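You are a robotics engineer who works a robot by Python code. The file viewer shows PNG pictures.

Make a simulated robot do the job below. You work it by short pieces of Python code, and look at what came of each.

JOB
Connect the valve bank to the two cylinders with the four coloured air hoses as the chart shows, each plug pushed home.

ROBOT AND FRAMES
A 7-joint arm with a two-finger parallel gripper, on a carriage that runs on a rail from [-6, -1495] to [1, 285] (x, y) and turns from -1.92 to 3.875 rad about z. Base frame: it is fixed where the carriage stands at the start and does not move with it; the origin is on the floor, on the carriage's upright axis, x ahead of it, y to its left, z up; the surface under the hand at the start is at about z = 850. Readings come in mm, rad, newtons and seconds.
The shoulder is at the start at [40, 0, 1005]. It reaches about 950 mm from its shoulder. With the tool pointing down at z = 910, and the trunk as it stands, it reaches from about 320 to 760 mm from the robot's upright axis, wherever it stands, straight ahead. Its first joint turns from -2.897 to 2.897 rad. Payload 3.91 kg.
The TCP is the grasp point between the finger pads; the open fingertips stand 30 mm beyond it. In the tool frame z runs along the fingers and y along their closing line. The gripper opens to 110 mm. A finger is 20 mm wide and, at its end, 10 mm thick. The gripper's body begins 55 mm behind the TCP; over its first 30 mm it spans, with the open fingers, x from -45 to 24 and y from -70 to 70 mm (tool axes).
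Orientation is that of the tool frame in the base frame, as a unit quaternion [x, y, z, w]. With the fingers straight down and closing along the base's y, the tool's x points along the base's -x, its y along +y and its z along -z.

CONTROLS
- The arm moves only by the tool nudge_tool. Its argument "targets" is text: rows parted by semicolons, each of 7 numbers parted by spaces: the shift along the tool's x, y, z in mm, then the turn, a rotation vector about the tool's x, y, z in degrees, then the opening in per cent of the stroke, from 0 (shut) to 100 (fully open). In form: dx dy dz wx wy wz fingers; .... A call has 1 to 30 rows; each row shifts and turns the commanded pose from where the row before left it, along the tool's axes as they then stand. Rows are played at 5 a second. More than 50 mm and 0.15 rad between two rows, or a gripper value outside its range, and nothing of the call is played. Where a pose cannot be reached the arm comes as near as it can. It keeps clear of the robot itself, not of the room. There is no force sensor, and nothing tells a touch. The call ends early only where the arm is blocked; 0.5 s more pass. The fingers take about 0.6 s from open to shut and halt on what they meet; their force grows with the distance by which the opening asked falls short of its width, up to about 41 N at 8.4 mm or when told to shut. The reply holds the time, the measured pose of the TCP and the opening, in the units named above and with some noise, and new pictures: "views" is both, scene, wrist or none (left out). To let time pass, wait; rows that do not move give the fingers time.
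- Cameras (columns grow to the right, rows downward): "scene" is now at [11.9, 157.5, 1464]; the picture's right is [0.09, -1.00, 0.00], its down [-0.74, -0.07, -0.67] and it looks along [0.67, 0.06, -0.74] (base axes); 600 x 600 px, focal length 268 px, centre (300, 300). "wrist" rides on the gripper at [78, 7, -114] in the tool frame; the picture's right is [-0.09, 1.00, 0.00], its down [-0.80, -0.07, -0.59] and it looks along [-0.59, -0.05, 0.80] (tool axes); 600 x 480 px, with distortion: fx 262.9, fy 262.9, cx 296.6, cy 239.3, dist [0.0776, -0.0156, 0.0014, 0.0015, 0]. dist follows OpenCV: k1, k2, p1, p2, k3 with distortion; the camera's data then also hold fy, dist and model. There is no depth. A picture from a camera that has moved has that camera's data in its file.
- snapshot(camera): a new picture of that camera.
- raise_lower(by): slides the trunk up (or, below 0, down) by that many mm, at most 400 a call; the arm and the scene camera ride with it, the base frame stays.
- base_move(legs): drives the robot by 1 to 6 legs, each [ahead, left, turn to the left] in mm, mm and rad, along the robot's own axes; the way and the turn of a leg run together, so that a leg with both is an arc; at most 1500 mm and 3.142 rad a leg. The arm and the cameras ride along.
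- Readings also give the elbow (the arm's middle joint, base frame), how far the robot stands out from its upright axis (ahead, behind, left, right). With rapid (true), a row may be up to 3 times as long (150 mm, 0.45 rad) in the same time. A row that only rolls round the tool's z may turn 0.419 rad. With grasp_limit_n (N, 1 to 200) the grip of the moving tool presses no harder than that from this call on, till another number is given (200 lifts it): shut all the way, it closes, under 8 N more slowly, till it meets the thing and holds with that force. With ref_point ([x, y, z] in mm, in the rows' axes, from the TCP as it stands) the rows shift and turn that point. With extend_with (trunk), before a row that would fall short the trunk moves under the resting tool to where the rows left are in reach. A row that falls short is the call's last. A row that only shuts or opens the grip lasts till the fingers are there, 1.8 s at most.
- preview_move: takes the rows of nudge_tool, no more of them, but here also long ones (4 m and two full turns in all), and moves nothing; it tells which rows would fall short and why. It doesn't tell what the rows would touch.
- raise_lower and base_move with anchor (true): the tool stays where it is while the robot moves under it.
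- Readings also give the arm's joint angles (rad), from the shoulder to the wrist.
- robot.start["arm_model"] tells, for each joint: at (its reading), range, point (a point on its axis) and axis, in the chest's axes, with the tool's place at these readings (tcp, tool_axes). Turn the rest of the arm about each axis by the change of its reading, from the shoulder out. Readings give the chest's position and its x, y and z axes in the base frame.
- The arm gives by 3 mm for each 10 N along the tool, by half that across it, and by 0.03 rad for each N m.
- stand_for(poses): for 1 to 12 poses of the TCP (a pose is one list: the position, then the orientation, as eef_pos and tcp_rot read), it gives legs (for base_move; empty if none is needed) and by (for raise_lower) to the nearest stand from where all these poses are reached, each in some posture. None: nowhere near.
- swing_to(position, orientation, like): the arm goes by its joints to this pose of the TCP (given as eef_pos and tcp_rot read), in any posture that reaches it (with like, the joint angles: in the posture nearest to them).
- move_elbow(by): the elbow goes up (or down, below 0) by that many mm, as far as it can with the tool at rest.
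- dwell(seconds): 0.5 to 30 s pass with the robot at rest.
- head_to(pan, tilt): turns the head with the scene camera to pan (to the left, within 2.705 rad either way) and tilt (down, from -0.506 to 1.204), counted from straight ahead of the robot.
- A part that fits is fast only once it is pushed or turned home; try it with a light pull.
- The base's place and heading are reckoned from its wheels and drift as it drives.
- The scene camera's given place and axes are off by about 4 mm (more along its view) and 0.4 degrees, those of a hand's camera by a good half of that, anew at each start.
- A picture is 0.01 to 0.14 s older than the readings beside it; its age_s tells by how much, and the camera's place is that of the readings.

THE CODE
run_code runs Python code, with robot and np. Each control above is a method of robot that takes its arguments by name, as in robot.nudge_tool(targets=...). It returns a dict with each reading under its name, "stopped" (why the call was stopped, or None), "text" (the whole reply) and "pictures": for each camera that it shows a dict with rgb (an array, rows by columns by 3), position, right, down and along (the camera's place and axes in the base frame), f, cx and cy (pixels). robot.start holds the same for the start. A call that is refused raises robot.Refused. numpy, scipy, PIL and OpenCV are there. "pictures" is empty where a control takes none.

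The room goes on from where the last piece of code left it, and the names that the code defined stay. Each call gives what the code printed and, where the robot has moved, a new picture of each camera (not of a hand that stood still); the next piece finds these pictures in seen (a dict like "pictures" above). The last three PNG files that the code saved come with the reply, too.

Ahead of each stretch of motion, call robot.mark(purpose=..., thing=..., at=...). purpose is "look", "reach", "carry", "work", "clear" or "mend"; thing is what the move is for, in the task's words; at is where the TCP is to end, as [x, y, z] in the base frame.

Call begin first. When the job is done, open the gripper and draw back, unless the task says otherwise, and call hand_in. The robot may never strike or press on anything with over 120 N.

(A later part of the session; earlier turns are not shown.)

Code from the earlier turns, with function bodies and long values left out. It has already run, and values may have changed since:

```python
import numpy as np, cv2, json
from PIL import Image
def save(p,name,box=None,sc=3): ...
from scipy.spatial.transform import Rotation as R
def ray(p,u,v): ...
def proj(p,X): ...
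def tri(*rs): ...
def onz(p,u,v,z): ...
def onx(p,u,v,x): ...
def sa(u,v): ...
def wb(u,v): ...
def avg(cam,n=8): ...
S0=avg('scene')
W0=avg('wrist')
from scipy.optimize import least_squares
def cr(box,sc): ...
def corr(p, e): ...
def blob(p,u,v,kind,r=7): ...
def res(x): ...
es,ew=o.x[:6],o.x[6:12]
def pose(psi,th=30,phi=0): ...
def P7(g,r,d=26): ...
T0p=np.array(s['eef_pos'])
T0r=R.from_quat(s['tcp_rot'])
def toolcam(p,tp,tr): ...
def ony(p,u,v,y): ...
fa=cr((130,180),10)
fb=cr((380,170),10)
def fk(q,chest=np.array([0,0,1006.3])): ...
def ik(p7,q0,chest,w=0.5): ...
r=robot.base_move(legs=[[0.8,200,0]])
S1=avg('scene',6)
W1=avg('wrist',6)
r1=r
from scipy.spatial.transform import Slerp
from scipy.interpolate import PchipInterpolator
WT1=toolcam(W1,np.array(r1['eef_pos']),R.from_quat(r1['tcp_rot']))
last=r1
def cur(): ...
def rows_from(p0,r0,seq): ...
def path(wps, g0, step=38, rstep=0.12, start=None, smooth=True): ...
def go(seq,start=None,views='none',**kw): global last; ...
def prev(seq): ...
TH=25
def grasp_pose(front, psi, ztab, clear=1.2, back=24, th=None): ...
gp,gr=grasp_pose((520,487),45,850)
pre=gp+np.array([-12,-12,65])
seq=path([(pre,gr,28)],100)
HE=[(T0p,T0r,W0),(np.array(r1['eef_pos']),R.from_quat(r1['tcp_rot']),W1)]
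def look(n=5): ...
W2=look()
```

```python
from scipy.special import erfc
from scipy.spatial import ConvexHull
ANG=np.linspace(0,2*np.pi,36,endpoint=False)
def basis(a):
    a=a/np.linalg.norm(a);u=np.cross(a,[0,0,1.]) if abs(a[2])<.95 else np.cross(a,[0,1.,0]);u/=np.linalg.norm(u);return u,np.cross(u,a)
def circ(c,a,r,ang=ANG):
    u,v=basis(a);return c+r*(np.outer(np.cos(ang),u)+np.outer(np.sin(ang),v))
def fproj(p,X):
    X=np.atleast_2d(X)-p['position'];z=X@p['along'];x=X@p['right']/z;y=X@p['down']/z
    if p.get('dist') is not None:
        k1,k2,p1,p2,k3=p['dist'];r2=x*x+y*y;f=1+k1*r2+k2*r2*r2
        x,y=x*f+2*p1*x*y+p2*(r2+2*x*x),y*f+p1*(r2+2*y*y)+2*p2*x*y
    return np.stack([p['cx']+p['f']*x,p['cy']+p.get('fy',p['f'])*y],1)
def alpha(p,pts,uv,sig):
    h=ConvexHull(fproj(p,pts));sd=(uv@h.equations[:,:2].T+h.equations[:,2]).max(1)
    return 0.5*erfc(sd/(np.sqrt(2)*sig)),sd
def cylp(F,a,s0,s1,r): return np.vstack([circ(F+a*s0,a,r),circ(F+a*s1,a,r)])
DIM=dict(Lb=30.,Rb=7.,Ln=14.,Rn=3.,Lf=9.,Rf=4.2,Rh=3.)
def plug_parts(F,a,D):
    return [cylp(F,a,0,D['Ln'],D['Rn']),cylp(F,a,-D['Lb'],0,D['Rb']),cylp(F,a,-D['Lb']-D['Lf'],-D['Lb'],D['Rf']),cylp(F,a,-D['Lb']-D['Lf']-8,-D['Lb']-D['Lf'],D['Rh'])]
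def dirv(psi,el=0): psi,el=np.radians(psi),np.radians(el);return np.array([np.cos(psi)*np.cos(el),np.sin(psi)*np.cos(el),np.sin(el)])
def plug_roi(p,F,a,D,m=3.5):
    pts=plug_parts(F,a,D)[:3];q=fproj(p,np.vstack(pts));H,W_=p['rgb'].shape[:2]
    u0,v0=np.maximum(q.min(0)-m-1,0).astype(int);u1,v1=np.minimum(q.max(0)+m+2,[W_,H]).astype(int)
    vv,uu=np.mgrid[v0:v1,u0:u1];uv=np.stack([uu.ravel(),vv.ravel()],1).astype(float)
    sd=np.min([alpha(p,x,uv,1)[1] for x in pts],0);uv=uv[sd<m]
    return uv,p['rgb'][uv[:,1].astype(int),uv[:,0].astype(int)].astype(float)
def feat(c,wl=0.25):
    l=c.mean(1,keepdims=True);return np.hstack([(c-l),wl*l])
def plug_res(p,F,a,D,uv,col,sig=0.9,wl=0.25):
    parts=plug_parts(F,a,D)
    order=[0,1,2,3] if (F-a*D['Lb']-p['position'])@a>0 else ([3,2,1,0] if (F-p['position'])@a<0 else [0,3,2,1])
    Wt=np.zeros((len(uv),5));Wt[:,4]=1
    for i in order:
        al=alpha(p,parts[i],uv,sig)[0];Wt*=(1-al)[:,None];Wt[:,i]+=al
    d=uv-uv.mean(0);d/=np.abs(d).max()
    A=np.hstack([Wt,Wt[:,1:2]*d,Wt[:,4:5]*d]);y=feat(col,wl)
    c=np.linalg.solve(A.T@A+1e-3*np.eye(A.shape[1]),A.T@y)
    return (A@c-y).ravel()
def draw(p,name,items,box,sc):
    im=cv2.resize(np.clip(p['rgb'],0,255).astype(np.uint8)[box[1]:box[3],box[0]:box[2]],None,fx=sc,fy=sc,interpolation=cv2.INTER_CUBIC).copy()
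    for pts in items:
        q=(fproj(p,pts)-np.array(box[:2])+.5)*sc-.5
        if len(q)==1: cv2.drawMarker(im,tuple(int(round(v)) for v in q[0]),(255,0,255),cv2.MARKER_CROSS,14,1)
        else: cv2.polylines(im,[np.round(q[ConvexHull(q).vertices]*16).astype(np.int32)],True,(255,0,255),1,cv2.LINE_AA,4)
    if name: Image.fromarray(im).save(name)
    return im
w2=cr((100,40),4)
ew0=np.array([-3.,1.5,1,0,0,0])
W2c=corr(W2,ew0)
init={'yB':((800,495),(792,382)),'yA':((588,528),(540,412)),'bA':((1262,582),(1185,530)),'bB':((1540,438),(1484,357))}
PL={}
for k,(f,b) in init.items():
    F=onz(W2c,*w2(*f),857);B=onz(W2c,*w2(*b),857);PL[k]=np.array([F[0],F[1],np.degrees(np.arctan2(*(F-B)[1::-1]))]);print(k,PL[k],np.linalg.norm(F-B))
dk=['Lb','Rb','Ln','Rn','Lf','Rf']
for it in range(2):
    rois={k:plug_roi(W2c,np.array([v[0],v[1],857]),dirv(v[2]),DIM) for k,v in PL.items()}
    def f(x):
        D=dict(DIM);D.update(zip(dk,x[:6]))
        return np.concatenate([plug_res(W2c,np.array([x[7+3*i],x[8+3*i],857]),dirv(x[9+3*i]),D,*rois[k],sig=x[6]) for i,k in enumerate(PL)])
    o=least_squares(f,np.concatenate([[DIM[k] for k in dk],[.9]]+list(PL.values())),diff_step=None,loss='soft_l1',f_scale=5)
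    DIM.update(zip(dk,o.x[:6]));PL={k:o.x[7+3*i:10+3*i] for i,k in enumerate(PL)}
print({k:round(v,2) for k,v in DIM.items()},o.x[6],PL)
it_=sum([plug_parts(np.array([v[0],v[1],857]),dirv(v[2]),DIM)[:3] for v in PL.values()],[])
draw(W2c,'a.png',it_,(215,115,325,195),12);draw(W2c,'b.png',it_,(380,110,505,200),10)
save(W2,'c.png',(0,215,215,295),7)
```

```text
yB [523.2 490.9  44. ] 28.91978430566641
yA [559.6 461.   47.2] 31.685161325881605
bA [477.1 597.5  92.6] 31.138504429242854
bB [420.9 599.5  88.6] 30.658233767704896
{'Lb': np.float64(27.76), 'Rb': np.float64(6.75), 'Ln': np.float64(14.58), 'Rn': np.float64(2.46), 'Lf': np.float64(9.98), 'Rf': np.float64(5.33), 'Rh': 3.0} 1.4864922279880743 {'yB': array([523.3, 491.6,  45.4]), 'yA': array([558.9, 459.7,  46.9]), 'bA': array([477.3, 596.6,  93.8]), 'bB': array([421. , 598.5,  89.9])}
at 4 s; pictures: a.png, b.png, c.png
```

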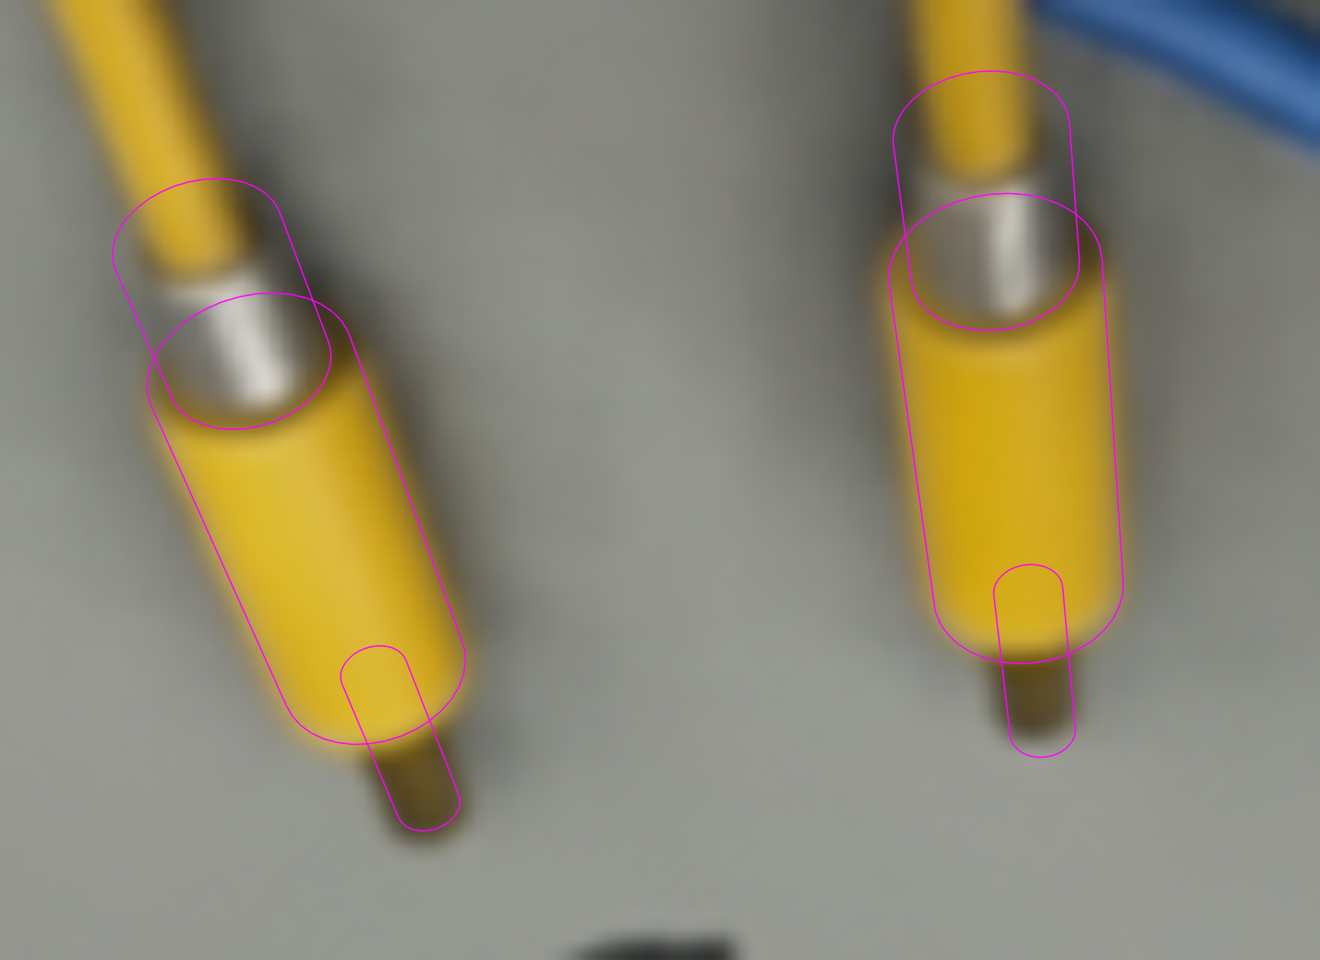

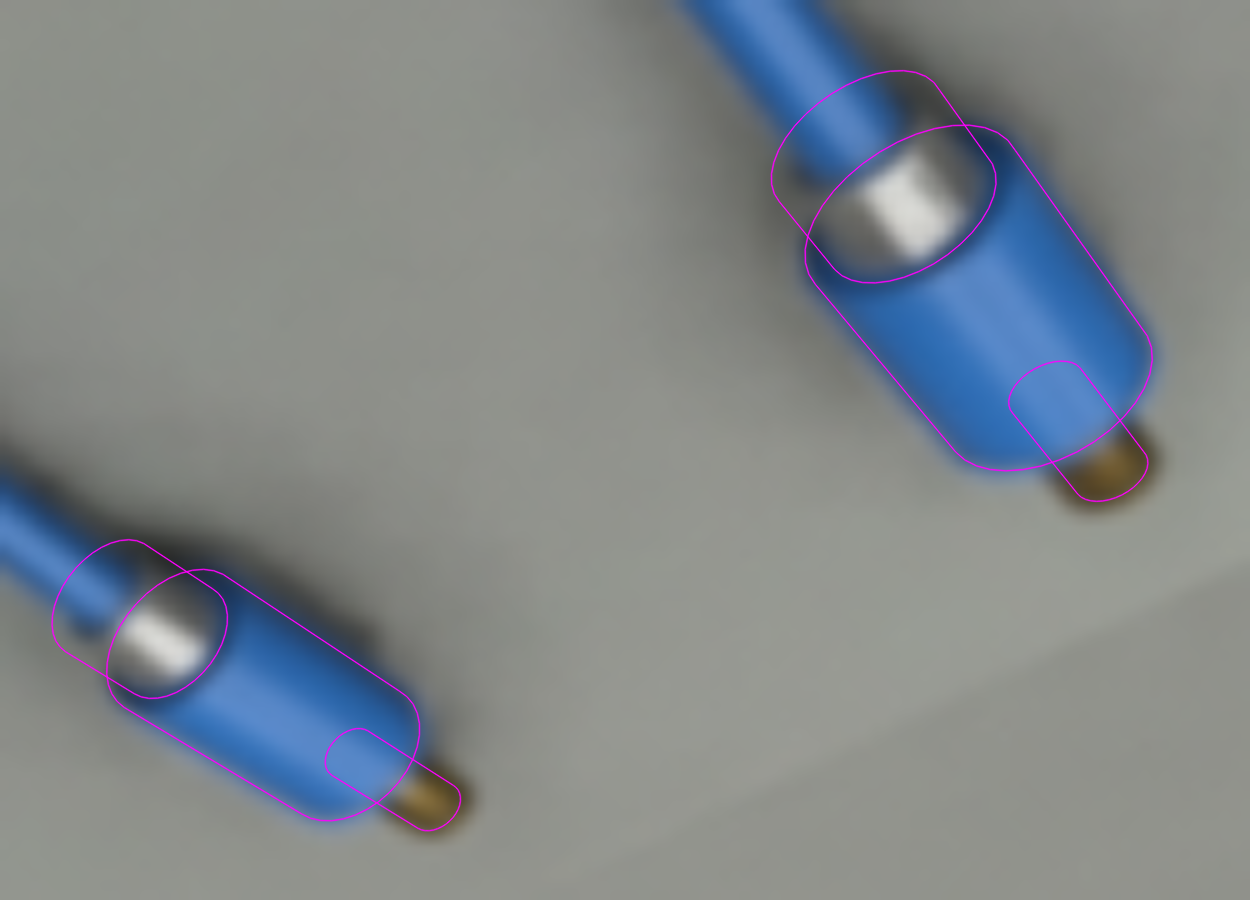

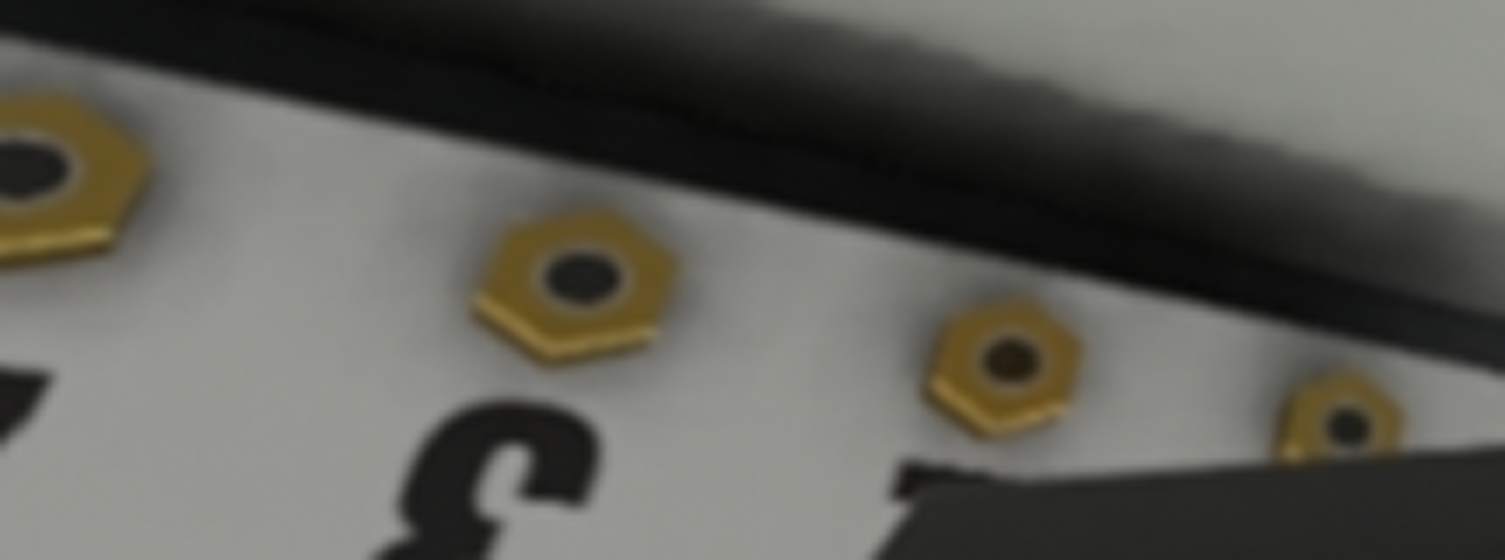

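```python
DIM.update(Lb=28.,Rb=6.85,Ln=14.,Rn=2.8,Lf=10.,Rf=4.8,Rh=3.2)
def camR(p): return R.from_matrix(np.stack([p['right'],p['down'],p['along']],1))
def handeye():
    global CP,CR
    CP=np.mean([tr.inv().apply(p['position']-tp) for tp,tr,p in HE],0)
    CR=R.concatenate([tr.inv()*camR(p) for tp,tr,p in HE]).mean()
handeye();print(CP)
def toolpose(p):
    r=camR(p)*CR.inv();return p['position']-r.apply(CP),r
def fit_plug(p,F,psi,el=0,free_el=False,sig=None,wl=0.25):
    x=np.array([F[0],F[1],psi,sig or 1.2,el]);z=F[2]
    for it in range(2):
        roi=plug_roi(p,np.array([x[0],x[1],z]),dirv(x[2],x[4]),DIM)
        f=lambda y:np.append(plug_res(p,np.array([y[0],y[1],z]),dirv(y[2],y[4]),DIM,*roi,sig=y[3],wl=wl),(y[4]-el)*(1 if free_el else 1e3))
        x=least_squares(f,x,loss='soft_l1',f_scale=5,x_scale=[1,1,2,.3,2]).x
    return np.array([x[0],x[1],z]),x[2],x[4]
def fit_port(p,X,hexw=True):
    # fits hex fitting + dark hole, facing -x; returns pixel of hole centre
    a=np.array([1.,0,0]);X=np.array(X,float)
    for it in range(2):
        q=fproj(p,circ(X,a,13));H,W_=p['rgb'].shape[:2]
        u0,v0=np.maximum(q.min(0)-2,0).astype(int);u1,v1=np.minimum(q.max(0)+3,[W_,H]).astype(int)
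        vv,uu=np.mgrid[v0:v1,u0:u1];uv=np.stack([uu.ravel(),vv.ravel()],1).astype(float)
        uv=uv[alpha(p,circ(X,a,12 if hexw else 6.3),uv,1)[1]<(1 if hexw else 0)];col=p['rgb'][uv[:,1].astype(int),uv[:,0].astype(int)]
        def f(y):
            C=np.array([X[0],y[0],y[1]]);hx=np.arange(6)*np.pi/3+np.pi/2
            parts=[np.vstack([circ(C,a,PORT['Rx'],hx),circ(C+a*PORT['T'],a,PORT['Rx'],hx)]),circ(C,a,PORT['Rr']),circ(C,a,PORT['Rh'])]
            Wt=np.zeros((len(uv),4));Wt[:,3]=1
            for i in range(3):
                al=alpha(p,parts[i],uv,abs(y[2]))[0];Wt*=(1-al)[:,None];Wt[:,i]+=al
            if not hexw: Wt[:,0]+=Wt[:,3];Wt=Wt[:,:3]
            else: Wt=np.stack([Wt[:,0]+Wt[:,1],Wt[:,2],Wt[:,3]],1)
            yy=feat(col,.25 if hexw else 1.);c=np.linalg.solve(Wt.T@Wt+1e-3*np.eye(3),Wt.T@yy);return (Wt@c-yy).ravel()
        o=least_squares(f,[X[1],X[2],1.],loss='soft_l1',f_scale=6);X=np.array([X[0],o.x[0],o.x[1]])
    return fproj(p,X)[0]
PORT=dict(Rx=10.,T=4.,Rr=4.6,Rh=3.7)
VIEWS={'S0':(S0,'s',0),'W0':(W0,'w',0),'S1':(S1,'s',1),'W1':(W1,'w',1),'W2':(W2,'w',1)}
OBS=[]
PT0={'p1':(704,475,908),'p2':(704,425,908),'p3':(704,375,908),'p4':(704,325,908),'LU':(704,181,907),'LD':(704,61,907)}
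plug0={'yB':(523,491,45),'yA':(559,459.5,47),'bA':(477,596.5,94),'bB':(421,598.5,90),'rA':(481.5,169,101),'rB':(417.5,155.5,111),'gB':(653.5,102,86),'gA':(705.5,102,83)}
vis={'S0':('p1 p2 p3 p4 LU LD','yB yA bA bB rA rB gA gB'),'W0':('p1 p2 p3 p4 LU LD','yB yA bA bB rA rB gA'),'S1':('p1 p2 p3 p4 LU','yB yA bA bB rA rB'),'W1':('p1 p2 p3 p4 LD','yB yA bA bB rA rB gB'),'W2':('','yB yA bA bB')}
for vn,(ps,pl) in vis.items():
    p,kind,_=VIEWS[vn];pc=corr(p,es if kind=='s' else (ew0 if vn=='W2' else ew))
    for k in ps.split():
        uv=blob(p,*fproj(pc,np.array(PT0[k]))[0],'brass',6)
        OBS.append((vn,k,fit_port(pc,onx(pc,*uv,704)),.3))
    for k in pl.split():
        F,psi,_=fit_plug(pc,np.array([*plug0[k][:2],857.]),plug0[k][2]);print(vn,k,F,round(psi,1))
        OBS.append((vn,k,fproj(pc,F-14*dirv(psi))[0],.3))
c2=cr((0,215),7)
for k,uv in {'p4':(20,170),'p3':(583,277),'p2':(1011,360),'p1':(1348,427)}.items():
    q=fit_port(W2c,onx(W2c,*c2(*uv),704),False);print(k,q,c2(*uv));OBS.append(('W2',k,q,.2))
FING=[(fa(822,180),(1,-1,109.7)),(fa(897,445),(-1,-1,109.7)),(fb(178,127),(1,1,109.7)),(fb(135,405),(-1,1,109.7)),(w2(704,613),(1,-1,30.8)),(w2(921,594),(1,1,30.8))]
def BA(verbose=True):
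    global es,ew,PTS,BX
    keys=sorted(set(o[1] for o in OBS));vn=list(VIEWS)
    Wn=dict(W2);M=CR.as_matrix();Wn.update(position=CP,right=M[:,0],down=M[:,1],along=M[:,2])
    def cams(x):
        C={}
        for i,v in enumerate(vn):
            p,kind,st=VIEWS[v];q=corr(corr(p,x[:6] if kind=='s' else x[6:12]),x[18+6*i:24+6*i])
            if st==0:
                Rz=R.from_rotvec([0,0,np.radians(x[14])]);q['position']=Rz.apply(q['position'])+[x[12],x[13],0]
                for k in('right','down','along'):q[k]=Rz.apply(q[k])
            C[v]=q
        return C
    n0=18+6*len(vn)
    def f(x):
        C=cams(x);D=dict(zip(keys,x[n0:].reshape(-1,3)))
        r=[x[:6]/[3,3,5,.4,.4,.4],x[6:12]/[2,2,3,.25,.25,.25],x[12:15]/[1.5,3,.2],x[15:18]/[.5,.7,.3],(x[18:n0].reshape(-1,6)/[.25,.25,.25,.04,.04,.04]).ravel()]
        r+=[(fproj(C[v],D[k])[0]-uv)/sg for v,k,uv,sg in OBS]
        Wt=corr(Wn,x[6:12])
        r+=[(fproj(Wt,np.array([sx*(9.5+x[15]),sy*(w/2+x[17]),30+x[16]]))[0]-np.array(uv))/.4 for uv,(sx,sy,w) in FING]
        zs=np.array([D[k][2] for k in('bA','bB','rA','rB','gA','gB','yA')]);r.append((zs-zs.mean())/.3)
        r.append([(D[k][2]-D['p1'][2])/.1 for k in('p2','p3','p4')]+[(D['LU'][2]-D['LD'][2])/.1])
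        r.append(((D['p1']-2*D['p2']+D['p3'])/.1));r.append((D['p2']-2*D['p3']+D['p4'])/.1)
        return np.concatenate(r)
    x0=np.concatenate([np.zeros(n0)]+[tri(*[ray(VIEWS[v][0],*uv) for v,kk,uv,_ in OBS if kk==k])[0] for k in keys])
    o=least_squares(f,x0,loss='soft_l1',f_scale=2);x=o.x;es,ew=x[:6],x[6:12];PTS=dict(zip(keys,x[n0:].reshape(-1,3)));BX=x
    sd=np.sqrt(np.diag(np.linalg.inv(o.jac.T@o.jac)))
    print('cost',round(o.cost,1),'n',len(o.fun)-len(x),'es',np.round(es,2).tolist(),'\new',np.round(ew,2).tolist(),np.round(sd[6:12],2).tolist(),'\nbase',np.round(x[12:18],2).tolist())
    C=cams(x)
    for i,k in enumerate(keys):
        if verbose or k[0] in 'pLS': print(k,np.round(PTS[k],2).tolist(),np.round(sd[n0+3*i:n0+3*i+3],2).tolist(),[(v,np.round(fproj(C[v],PTS[k])[0]-uv,1).tolist()) for v,kk,uv,_ in OBS if kk==k and np.abs(fproj(C[v],PTS[k])[0]-uv).max()>.5])
BA()
```

```text
[  78.2    6.9 -114.5]
S0 yB [521.4 487.4 857. ] 47.0
S0 yA [551.9 450.3 857. ] 46.4
S0 bA [476.9 593.2 857. ] 93.6
S0 bB [421.1 594.9 857. ] 89.8
S0 rA [480.4 168.2 857. ] 100.6
S0 rB [416.8 154.5 857. ] 112.2
S0 gA [706.   99.7 857. ] 80.7
S0 gB [653.1 101.4 857. ] 85.4
W0 yB [522.6 489.4 857. ] 46.1
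W0 yA [558.6 458.1 857. ] 47.2
W0 bA [476.9 593.8 857. ] 94.1
W0 bB [421.1 595.8 857. ] 90.0
W0 rA [480.5 168.6 857. ] 100.6
W0 rB [417.  154.8 857. ] 112.6
W0 gA [705.1 101.4 857. ] 82.3
S1 yB [522.6 489.2 857. ] 48.9
S1 yA [557.9 457.5 857. ] 47.6
S1 bA [477.8 593.9 857. ] 93.1
S1 bB [421.4 595.5 857. ] 89.7
S1 rA [480.9 168.2 857. ] 100.3
S1 rB [417.3 154.5 857. ] 112.3
W1 yB [522.4 489.8 857. ] 47.0
W1 yA [558.7 458.7 857. ] 47.0
W1 bA [476.7 594.9 857. ] 94.0
W1 bB [420.8 597.  857. ] 89.9
W1 rA [480.3 168.7 857. ] 100.8
W1 rB [416.7 155.  857. ] 112.7
W1 gB [652.7 100.7 857. ] 85.9
W2 yB [523.6 491.9 857. ] 45.5
W2 yA [559.1 459.9 857. ] 46.8
W2 bA [477.3 596.8 857. ] 93.7
W2 bB [421.  598.7 857. ] 89.9
p4 [  2.4 238.8] (2.4285714285714284, 238.85714285714286)
p3 [ 82.8 254.3] (82.85714285714286, 254.14285714285714)
p2 [144.1 266.1] (144.0, 266.0)
p1 [192.2 275.7] (192.14285714285714, 275.57142857142856)
cost 45.9 n 103 es [2.59, -4.43, -2.46, -0.49, 0.2, 0.59] 
ew [-4.9, -0.16, -2.07, 0.2, 0.2, 0.02] [0.31, 0.52, 0.82, 0.09, 0.1, 0.09] 
base [-0.09, 0.36, 0.02, -0.04, -0.25, 0.93]
LD [703.0, 58.58, 904.12] [1.72, 1.33, 1.71] []
LU [702.07, 178.56, 904.12] [1.8, 1.01, 1.71] []
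bA [475.49, 578.8, 856.6] [0.57, 0.74, 0.9] []
bB [418.35, 580.77, 856.61] [0.54, 0.71, 0.89] []
gA [699.84, 84.65, 856.55] [1.56, 1.16, 0.95] []
gB [647.97, 85.18, 856.59] [1.43, 1.15, 0.95] []
p1 [704.48, 474.87, 902.69] [0.92, 0.77, 0.9] []
p2 [704.13, 424.29, 902.69] [0.86, 0.74, 0.9] []
p3 [703.79, 373.72, 902.68] [0.85, 0.74, 0.9] []
p4 [703.45, 323.18, 902.68] [0.91, 0.77, 0.9] [('S0', [0.5, 0.2])]
rA [480.0, 152.35, 856.56] [1.05, 0.82, 0.95] []
rB [419.25, 139.4, 856.55] [1.04, 0.83, 0.95] []
yA [546.74, 445.73, 856.59] [0.73, 0.59, 0.92] [('S0', [-1.5, -1.8])]
yB [509.97, 476.89, 858.31] [0.76, 0.71, 1.19] [('S0', [-0.3, -0.5])]
at 4 s; pictures: none, as the robot has not moved
```

```python
FING=[(uv,(sx,sy,w+2.0)) for uv,(sx,sy,w) in FING]
OBS=[o for o in OBS if not(o[0]=='S0' and o[1]=='yA')]
BA()
W2c=corr(W2,ew)
for k in('yB','yA','bA','bB'):
    F,psi,el=fit_plug(W2c,np.array([*plug0[k][:2],PTS[k][2]]),plug0[k][2],free_el=True);print(k,F,round(psi,1),round(el,1),F-14*dirv(psi,el))
print(toolpose(W2)[0],np.degrees((toolpose(W2)[1]*gr.inv()).as_rotvec()))
```

```text
cost 25.8 n 101 es [2.52, -4.26, -3.09, -0.48, 0.22, 0.58] 
ew [-4.82, -0.1, -2.63, 0.21, 0.16, 0.02] [0.31, 0.52, 0.76, 0.09, 0.1, 0.09] 
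base [-0.16, 0.1, 0.02, -0.01, -0.16, 0.13]
LD [702.79, 57.93, 904.33] [1.71, 1.3, 1.69] []
LU [701.86, 178.04, 904.33] [1.79, 0.98, 1.7] []
bA [475.18, 578.49, 856.85] [0.55, 0.74, 0.89] []
bB [418.05, 580.49, 856.86] [0.52, 0.71, 0.88] []
gA [699.54, 84.06, 856.81] [1.56, 1.13, 0.94] []
gB [647.67, 84.54, 856.85] [1.42, 1.11, 0.94] []
p1 [704.17, 474.5, 902.98] [0.91, 0.75, 0.88] []
p2 [703.84, 423.9, 902.97] [0.85, 0.72, 0.88] []
p3 [703.51, 373.32, 902.97] [0.84, 0.72, 0.88] []
p4 [703.18, 322.77, 902.97] [0.9, 0.74, 0.88] []
rA [479.61, 151.86, 856.81] [1.03, 0.79, 0.94] []
rB [418.83, 138.92, 856.81] [1.02, 0.8, 0.94] []
yA [546.5, 445.51, 856.88] [0.71, 0.57, 0.91] []
yB [509.65, 476.58, 858.54] [0.75, 0.69, 1.18] [('S0', [-0.4, -0.6])]
yB [517.6 484.9 858.5] 45.4 -6.0 [507.8 474.9 860. ]
yA [556.  455.9 856.9] 46.9 -0.6 [546.5 445.7 857. ]
bA [474.3 592.9 856.9] 93.9 0.2 [475.3 578.9 856.8]
bB [418.  594.8 856.9] 90.1 0.2 [418.  580.8 856.8]
[487.7 457.  949.5] [ 0.2 -0.2 -0.1]
at 4 s; pictures: none, as the robot has not moved
```

```python
CURW=W2
def cur(): return toolpose(CURW)
def go(seq,start=None,**kw):
    global last,CURW
    p0,r0=start or cur()
    last=robot.nudge_tool(targets=rows_from(p0,r0,seq),views='wrist',**kw)
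    CURW=last['pictures']['wrist'];HE.append((np.array(last['eef_pos']),R.from_quat(last['tcp_rot']),{k:v for k,v in CURW.items() if k!='rgb'}))
    p,r=cur();print('t',last['t'],'stopped',last['stopped'],'pos',p,'err',np.round(p-seq[-1][0],2).tolist(),'rot err',np.round(np.degrees((r*seq[-1][1].inv()).as_rotvec()),2).tolist(),'w',last['gripper_width'],'q',last['joint angles'],'elbow',last['elbow'],'chest z',last['chest position'][2])
    return last
def look(n=5):
    global CURW
    CURW=avg('wrist',n);return CURW
ZT=849.9
F=PTS['yB']+14*dirv(45.4,-6)
gp,gr=grasp_pose(F,45.4,ZT,clear=1.5)
robot.mark(purpose="reach",thing="yellow hose plug",at=gp.tolist())
go(path([(gp,gr,26)],28,step=22))
W3=look();W3c=corr(W3,ew)
Fq,psi,el=fit_plug(W3c,np.array([F[0],F[1],857.0]),45.4,-6,True);print(Fq,psi,el)
draw(W3c,'a.png',plug_parts(Fq,dirv(psi,el),DIM)[:3],(230,130,380,280),8);
```

```text
t 6.0 stopped None pos [498.1 468.2 881.8] err [-1.89, 1.34, -1.06] rot err [0.09, 0.36, -0.09] w 29.1 q [-0.234, 0.469, 0.293, 2.035, 0.024, 0.244, -0.34] elbow [235.9, 256.4, 1328.5] chest z 1006.1
[518.7 486.2 857. ] 45.8497943004387 -3.8967543153669317
at 6 s; pictures: scene, wrist, a.png
```

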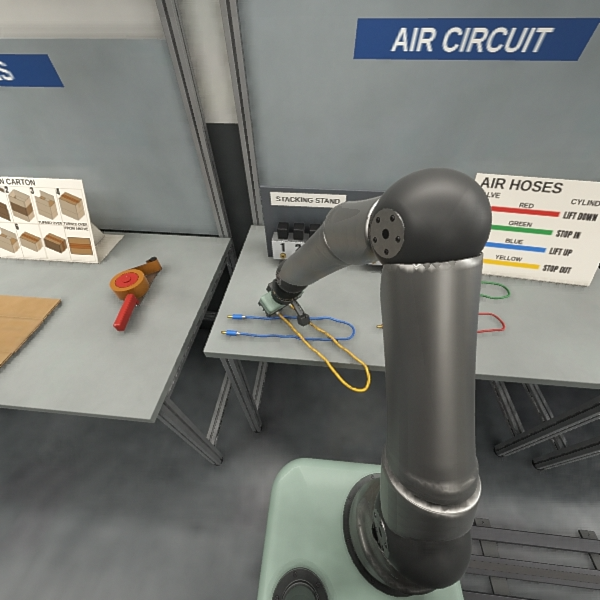

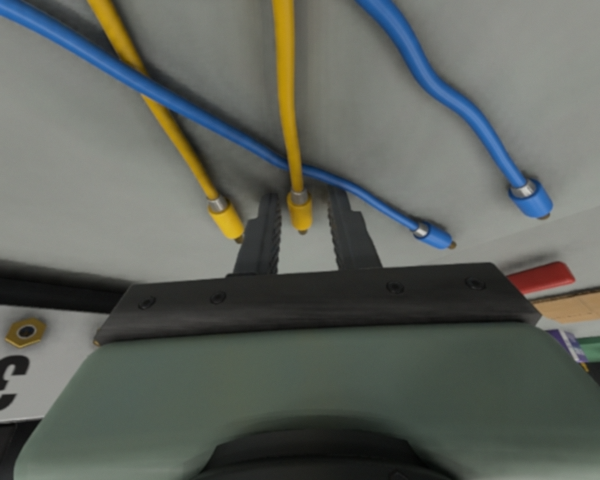

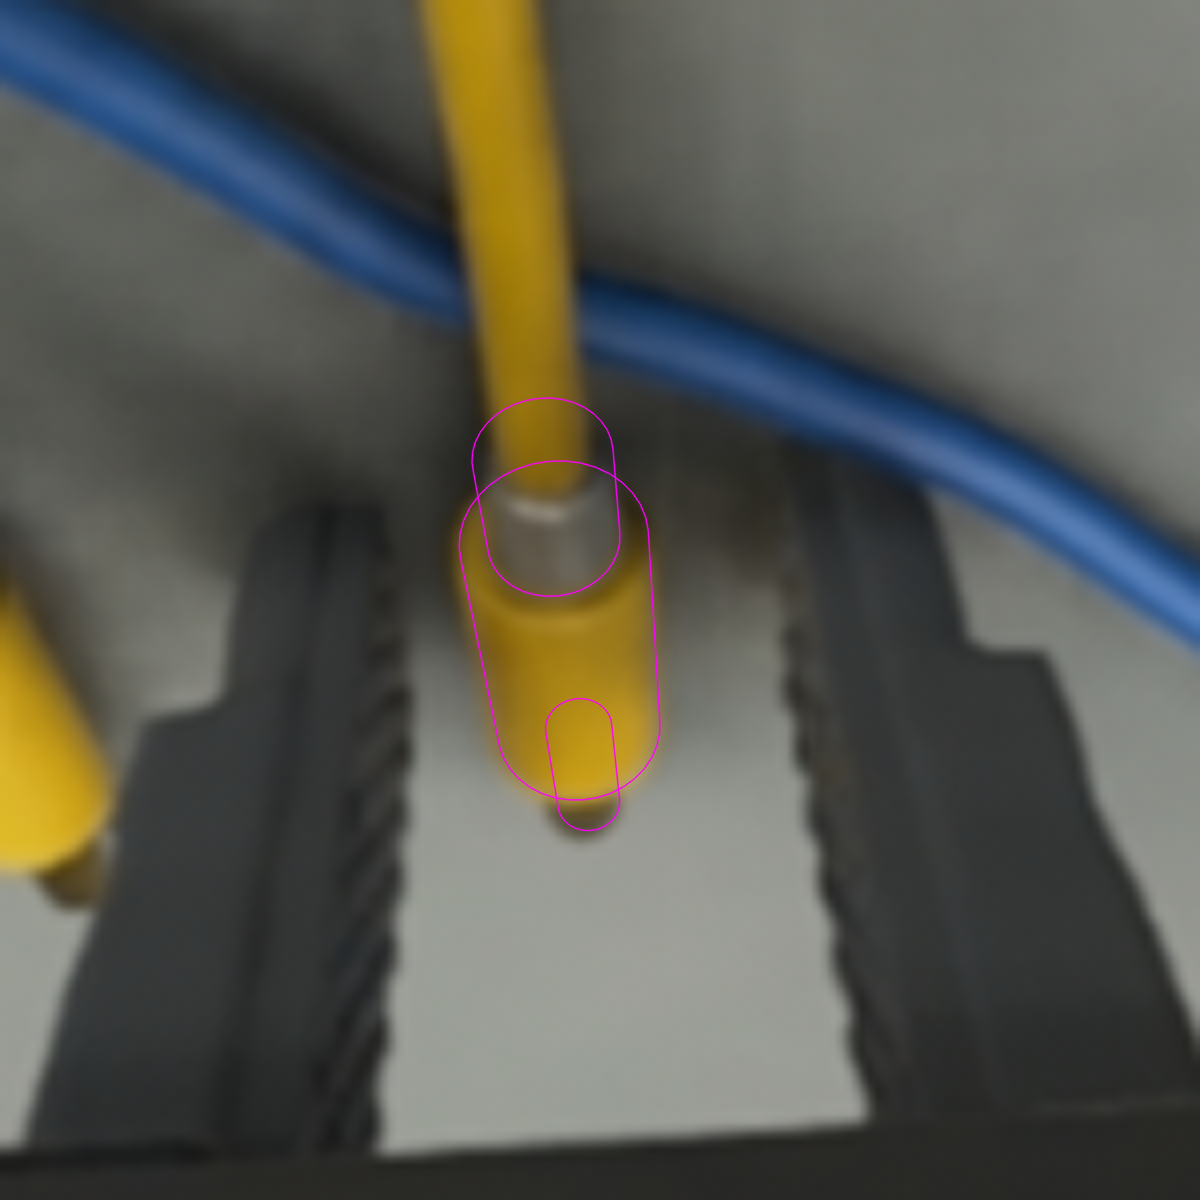

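```python
VIEWS['W3']=(W3,'w',1)
for k in('bA','bB'):
    Fk,psi,_=fit_plug(W3c,PTS[k]+14*dirv(plug0[k][2]),plug0[k][2]);print(k,Fk-14*dirv(psi),psi);OBS.append(('W3',k,fproj(W3c,Fk-14*dirv(psi))[0],.3))
q=fit_port(W3c,onx(W3c,26,332,703.5),False);print(q,onx(W3c,*q,703.5));OBS.append(('W3','p3',q,.2))
handeye();BA(False)
def hold(g,n=1,**kw):
    p,r=cur();return go([(p,r,g)]*n,**kw)
hold(0)
W4=look();W4c=corr(W4,ew)
Fq,psi,el=fit_plug(W4c,np.array([F[0],F[1],857.0]),45.4,-4,True);print(Fq,psi,el)
draw(W4c,'a.png',plug_parts(Fq,dirv(psi,el),DIM)[:3],(250,160,360,270),10);
```

```text
bA [474.9 579.7 856.9] 93.59089727199331
bB [417.2 581.5 856.9] 90.21359921615816
[ 26.2 331.2] [703.5 372.7 904.1]
cost 30.9 n 107 es [2.54, -4.23, -2.31, -0.51, 0.24, 0.6] 
ew [-4.69, -0.2, -2.18, 0.26, 0.11, 0.04] [0.3, 0.5, 0.75, 0.08, 0.1, 0.09] 
base [-0.21, 0.32, 0.03, -0.03, -0.11, 0.07]
LD [701.47, 58.25, 904.66] [1.65, 1.24, 1.63] []
LU [700.58, 178.11, 904.66] [1.73, 0.93, 1.63] []
p1 [702.72, 473.78, 903.49] [0.82, 0.7, 0.79] []
p2 [702.4, 423.36, 903.49] [0.76, 0.67, 0.79] []
p3 [702.09, 372.96, 903.49] [0.75, 0.67, 0.79] []
p4 [701.78, 322.6, 903.48] [0.82, 0.7, 0.8] []
t 6.5 stopped None pos [499.3 467.  881.3] err [1.07, -1.11, -0.19] rot err [-0.26, -0.11, 0.34] w 12.9 q [-0.234, 0.469, 0.291, 2.035, 0.021, 0.244, -0.344] elbow [235.0, 255.6, 1326.3] chest z 1006.0
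[517.6 486.1 857. ] 46.60853472442895 -4.233393435378408
at 7 s; pictures: scene, wrist, a.png
```

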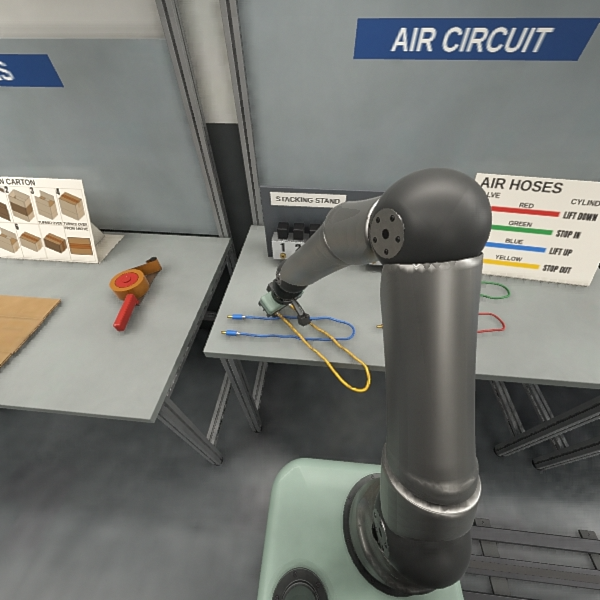

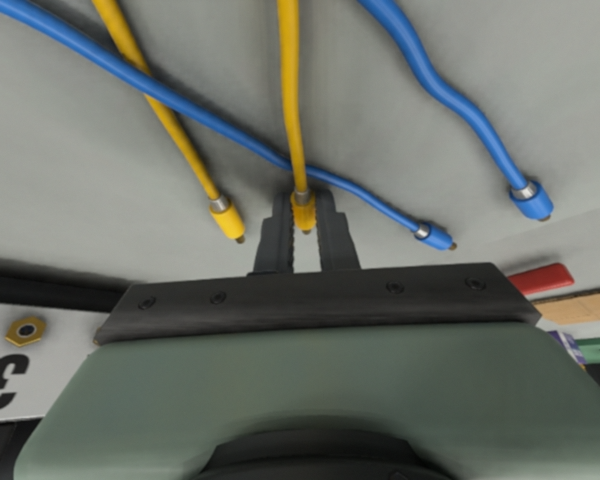

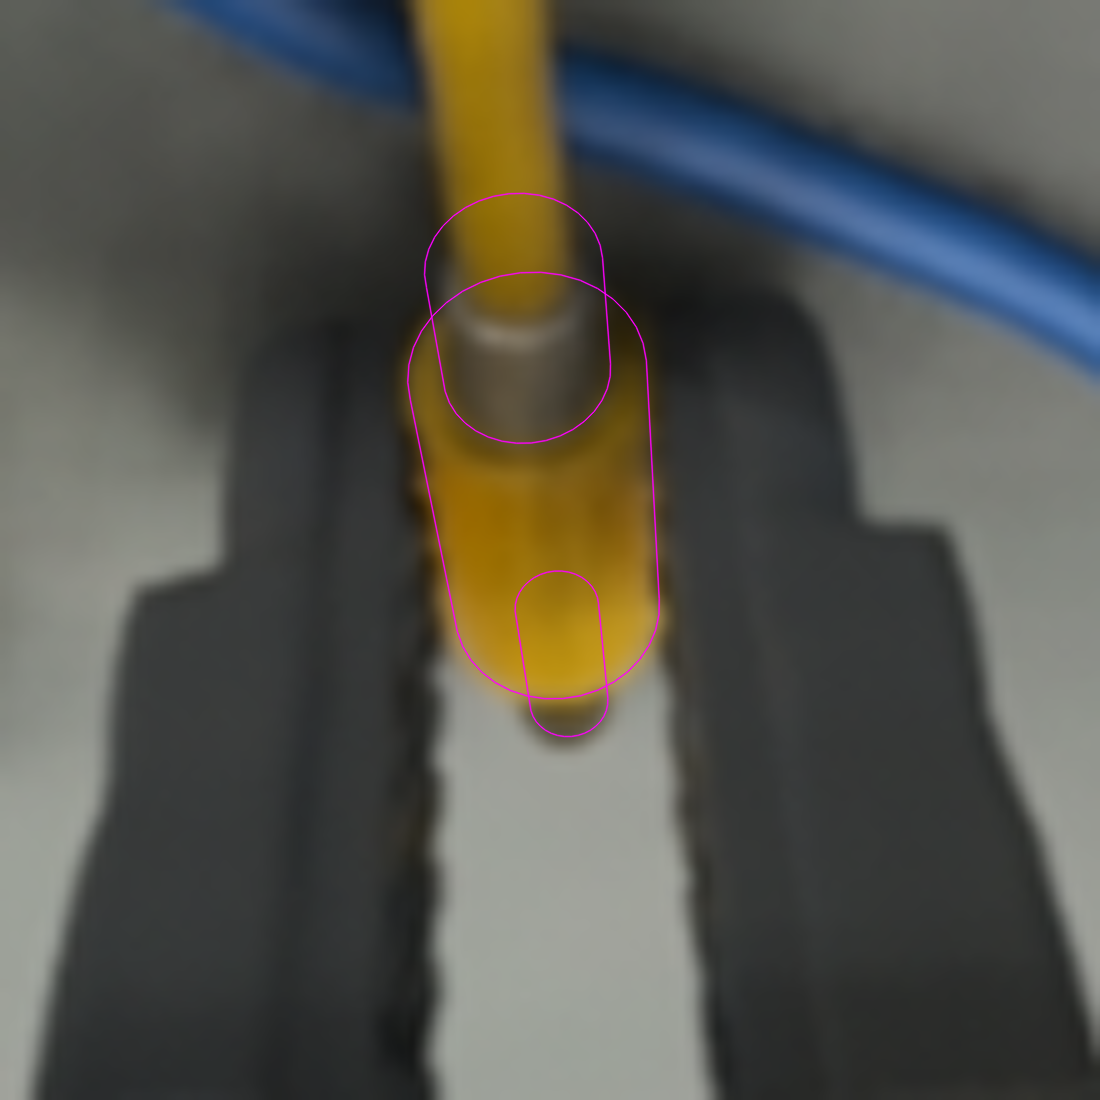

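```python
def shift(a,b,box):
    A=a['rgb'][box[1]:box[3],box[0]:box[2]].mean(2).astype(np.float32);B=b['rgb'][box[1]:box[3],box[0]:box[2]].mean(2).astype(np.float32)
    w=np.eye(2,3,dtype=np.float32);cv2.findTransformECC(A,B,w,cv2.MOTION_TRANSLATION,(3,100,1e-6),None,1);return np.round(w[:,2],2).tolist()
for box,X in [((490,150,570,230),PTS['bB']),((0,310,60,420),PTS['p3']),((400,210,470,260),PTS['bA']),((110,50,200,130),np.array([478,395,853.])),((110,280,230,320),None)]:
    print(shift(W3,W4,box),None if X is None else np.round(fproj(W4c,X)-fproj(W3c,X),2).tolist())
for i in range(3):
    q=robot.snapshot(camera='wrist')['pictures']['wrist'];print(q['position'],np.round(q['along'],4).tolist(),q['age_s'])
for tp,tr,p in HE: print(tr.inv().apply(p['position']-tp),np.round(np.degrees((tr.inv()*camR(p)*CR.inv()).as_rotvec()),2).tolist())
print(last['text'])
```

```text
[0.8100000023841858, 1.6799999475479126] [[3.3, 2.02]]
[-0.1899999976158142, -1.2000000476837158] [[-0.22, -0.69]]
[0.7599999904632568, 0.949999988079071] [[2.23, 1.47]]
[2.6500000953674316, -0.550000011920929] [[4.94, -1.02]]
[0.23999999463558197, -0.029999999329447746] None
[411.2 386.8 952.9] [0.648, 0.5889, -0.483] 0.051
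[411.2 386.8 952.9] [0.648, 0.5889, -0.483] 0.051
[411.2 386.8 952.9] [0.648, 0.5889, -0.483] 0.051
[  78.1    6.3 -115.2] [-0.05, 0.04, 0.03]
[  79.5    7.2 -115.3] [-0.1, -0.03, -0.03]
[  77.1    7.2 -113. ] [0.07, -0.02, -0.03]
[  77.8    7.3 -115.4] [0.08, 0.01, 0.03]
[  77.     5.8 -114. ] [0.0, 0.13, 0.02]
t: 6.5
eef_pos: [497.6, 467.1, 881.8]
tcp_rot: [-0.379, 0.9, 0.084, 0.198]
gripper_width: 12.9
joint angles: [-0.234, 0.469, 0.291, 2.035, 0.021, 0.244, -0.344]
elbow: [235.0, 255.6, 1326.3]
joints allow a turn about the tool's z of: [4.363, -3.665]
trunk travel left (down, up): [-450.0, 140.0]
robot x, y, heading: [2.2, 195.9, 0.004]
stands out: [538.0, 209.0, 306.0, 1904.0]
chest position: [0.2, 197.4, 1006.0]
chest axes: [[1.0, 0.003, 0.0001], [-0.003, 1.0, 0.0002], [-0.0001, -0.0002, 1.0]]
head pan, tilt: [0.094, 0.836]
at 7 s; pictures: none, as the robot has not moved
```

```python
def plug_res(p,F,a,D,uv,col,sig=0.9,wl=0.4):
    parts=plug_parts(F,a,D);behind=(F-a*D['Lb']-p['position'])@a>0
    parts+= [circ(F-a*D['Lb'],a,D['Rb'])]
    order=[0,1,4,2,3] if behind else ([3,2,1,0] if (F-p['position'])@a<0 else [0,3,2,1])
    Wt=np.zeros((len(uv),6));Wt[:,5]=1
    for i in order:
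        al=alpha(p,parts[i],uv,sig)[0];Wt*=(1-al)[:,None];Wt[:,i]+=al
    q=fproj(p,np.array([F,F-a*D['Lb']]));e=(q[0]-q[1])/np.linalg.norm(q[0]-q[1]);d=(uv-q.mean(0))@np.array([e,[-e[1],e[0]]]).T;d/=np.abs(d).max(0)
    d2=np.hstack([d,d**2])
    A=np.hstack([Wt,Wt[:,1:2]*d2,Wt[:,5:6]*d2]);y=feat(col,wl)
    c=np.linalg.solve(A.T@A+1e-2*np.eye(A.shape[1]),A.T@y)
    return (A@c-y).ravel()
W2c,W3c,W4c=corr(W2,ew),corr(W3,ew),corr(W4,ew)
sets=[(W2c,'yA'),(W2c,'bA'),(W2c,'bB'),(W3c,'bA'),(W3c,'bB'),(W4c,'yA'),(W4c,'bB')]
st=[]
for p,k in sets:
    Fk,psi,_=fit_plug(p,np.array([*(PTS[k]+14*dirv(plug0[k][2]))[:2],856.9]),plug0[k][2],wl=.4);st+=[Fk[0],Fk[1],psi]
x=np.array([DIM[k] for k in dk]+[1.0]+st)
rois=[plug_roi(p,np.array([x[7+3*i],x[8+3*i],856.9]),dirv(x[9+3*i]),DIM) for i,(p,k) in enumerate(sets)]
def f(x):
    D=dict(DIM);D.update(zip(dk,x[:6]))
    return np.concatenate([plug_res(p,np.array([x[7+3*i],x[8+3*i],856.9]),dirv(x[9+3*i]),D,*rois[i],sig=x[6]) for i,(p,k) in enumerate(sets)])
o=least_squares(f,x,loss='soft_l1',f_scale=5,max_nfev=15);print(np.round(o.x[:7],2).tolist(),o.x[7:].reshape(-1,3))
DIM.update(zip(dk,o.x[:6]))
ims=[]
for i,(p,k) in enumerate(sets[:6]):
    Fk=np.array([o.x[7+3*i],o.x[8+3*i],856.9]);a=dirv(o.x[9+3*i]);c=fproj(p,Fk-14*a)[0].astype(int)
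    ims.append(draw(p,None,plug_parts(Fk,a,DIM)[:3],(c[0]-32,c[1]-32,c[0]+32,c[1]+32),8))
Image.fromarray(np.vstack([np.hstack(ims[:3]),np.hstack(ims[3:])])).save('a.png')
```

```text
[29.77, 6.48, 14.09, 2.79, 9.37, 4.53, 1.44] [[556.3 456.2  46.9]
 [474.3 592.8  93.8]
 [418.2 595.1  90. ]
 [473.9 593.6  93.5]
 [417.3 595.7  90.4]
 [557.  455.6  47. ]
 [417.9 594.7  90.5]]
at 7 s; pictures: a.png
```

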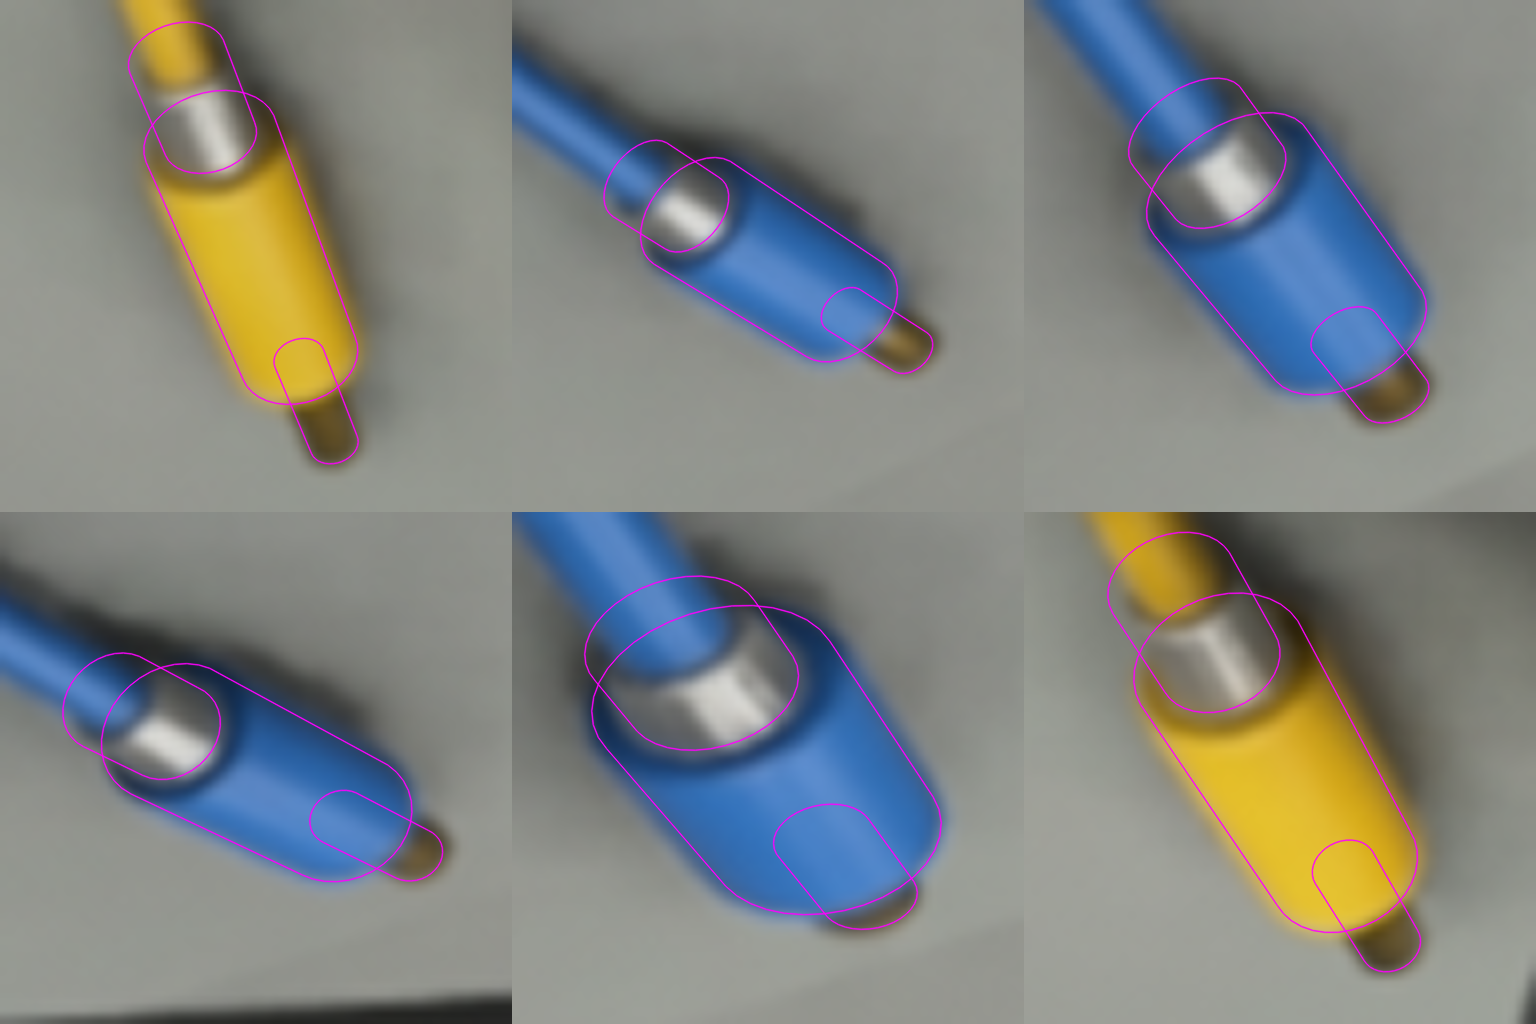

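```python
DIM.update(Lb=29.8,Rb=6.55,Ln=14.2,Rn=2.9,Lf=9.4,Rf=4.55)
def tcam(p):
    q=dict(p);M=CR.as_matrix();q.update(position=CP.copy(),right=M[:,0],down=M[:,1],along=M[:,2]);return corr(q,ew)
def axis_t(pitch,yaw):
    t,y=np.radians(pitch),np.radians(yaw);return np.array([-np.cos(t)*np.cos(y),np.sin(y),np.sin(t)*np.cos(y)])
def boxp(x,y,z): return np.array([[a,b,c] for a in x for b in y for c in z],float)
def hand_res(p,F,a,uv,col,sig,hw=6.6,wl=.4,extra=()):
    D=DIM;parts=plug_parts(F,a,D)+[circ(F-a*D['Lb'],a,D['Rb']),boxp((-9.5,9.5),(hw,17),(-50,30)),boxp((-9.5,9.5),(-hw,-17),(-50,30))]+list(extra)
    n=len(parts);Wt=np.zeros((len(uv),n+1));Wt[:,n]=1
    for i in list(range(7,n))+[5,6,0,1,4,2,3]:
        al=alpha(p,parts[i],uv,sig)[0];Wt*=(1-al)[:,None];Wt[:,i]+=al
    d=uv-uv.mean(0);d/=np.abs(d).max(0);d2=np.hstack([d,d**2])
    A=np.hstack([Wt,Wt[:,1:2]*d2,Wt[:,n:]*d]);y=feat(col,wl)
    c=np.linalg.solve(A.T@A+1e-2*np.eye(A.shape[1]),A.T@y)
    return (A@c-y).ravel()
def inhand(W,F0,pitch0,name='a.png',fixpitch=False):
    # distance of the plug's grip point from the camera is kept from the grasp (F0,pitch0); the picture gives the rest
    p=tcam(W);G0=F0-17*axis_t(pitch0,0);n=np.array([np.sin(np.radians(pitch0)),0,np.cos(np.radians(pitch0))])
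    def dec(x):
        a=axis_t(x[2],x[3]);return G0+x[0]*axis_t(pitch0,0)+np.array([0,x[1],0])+17*a,a
    x=np.array([0,0,pitch0,0,1.3])
    for it in range(2):
        roi=plug_roi(p,*dec(x),DIM,3)
        o=least_squares(lambda x:np.append(hand_res(p,*dec(x),*roi,x[4]),(x[2]-pitch0)*(1e3 if fixpitch else 1)),x,loss='soft_l1',f_scale=5,x_scale=[1,1,2,2,.3],max_nfev=25);x=o.x
    F,a=dec(x);print('in hand F',np.round(F,2).tolist(),'tip',np.round(F+DIM['Ln']*a,2).tolist(),'pitch %.1f yaw %.1f slide %.2f'%(x[2],x[3],x[0]))
    if name: draw(p,name,plug_parts(F,a,DIM)[:3],(265,175,345,265),11)
    return F,x[2],x[3]
tp,tr=cur()
Fw=np.array([517.7,486.0,856.9]);F0=tr.inv().apply(Fw-tp);F0[1]=0;print(F0)
HF,HP,HY=inhand(W4,F0,29.5)
def ins_pose(port,gap,dy=0,dz=0):
    r=pose(0,HP);r=R.from_rotvec([0,0,-np.radians(HY)])*r
    tip=HF+DIM['Ln']*axis_t(HP,HY)
    return np.array(port)+[-gap,dy,dz]-r.apply(tip),r
ip,ir=ins_pose(PTS['p4'],25);print(ip,ir.apply(axis_t(HP,HY)))
p0,r0=cur()
seq=path([(p0+[6,-2,35],r0,0),(np.array([590,350,935.]),Slerp([0,1],R.concatenate([r0,ir]))(.85),0),(ip,ir,0)],0,step=24,rstep=.1);prev(seq)
```

```text
[-13.8   0.   33.2]
in hand F [-14.69, 0.18, 33.58] tip [-27.11, 0.37, 40.46] pitch 29.0 yaw 0.8 slide 0.93
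[633.4 322.8 925.7] [1. 0. 0.]
13 every row is in reach
at 7 s; pictures: scene, wrist, a.png
```

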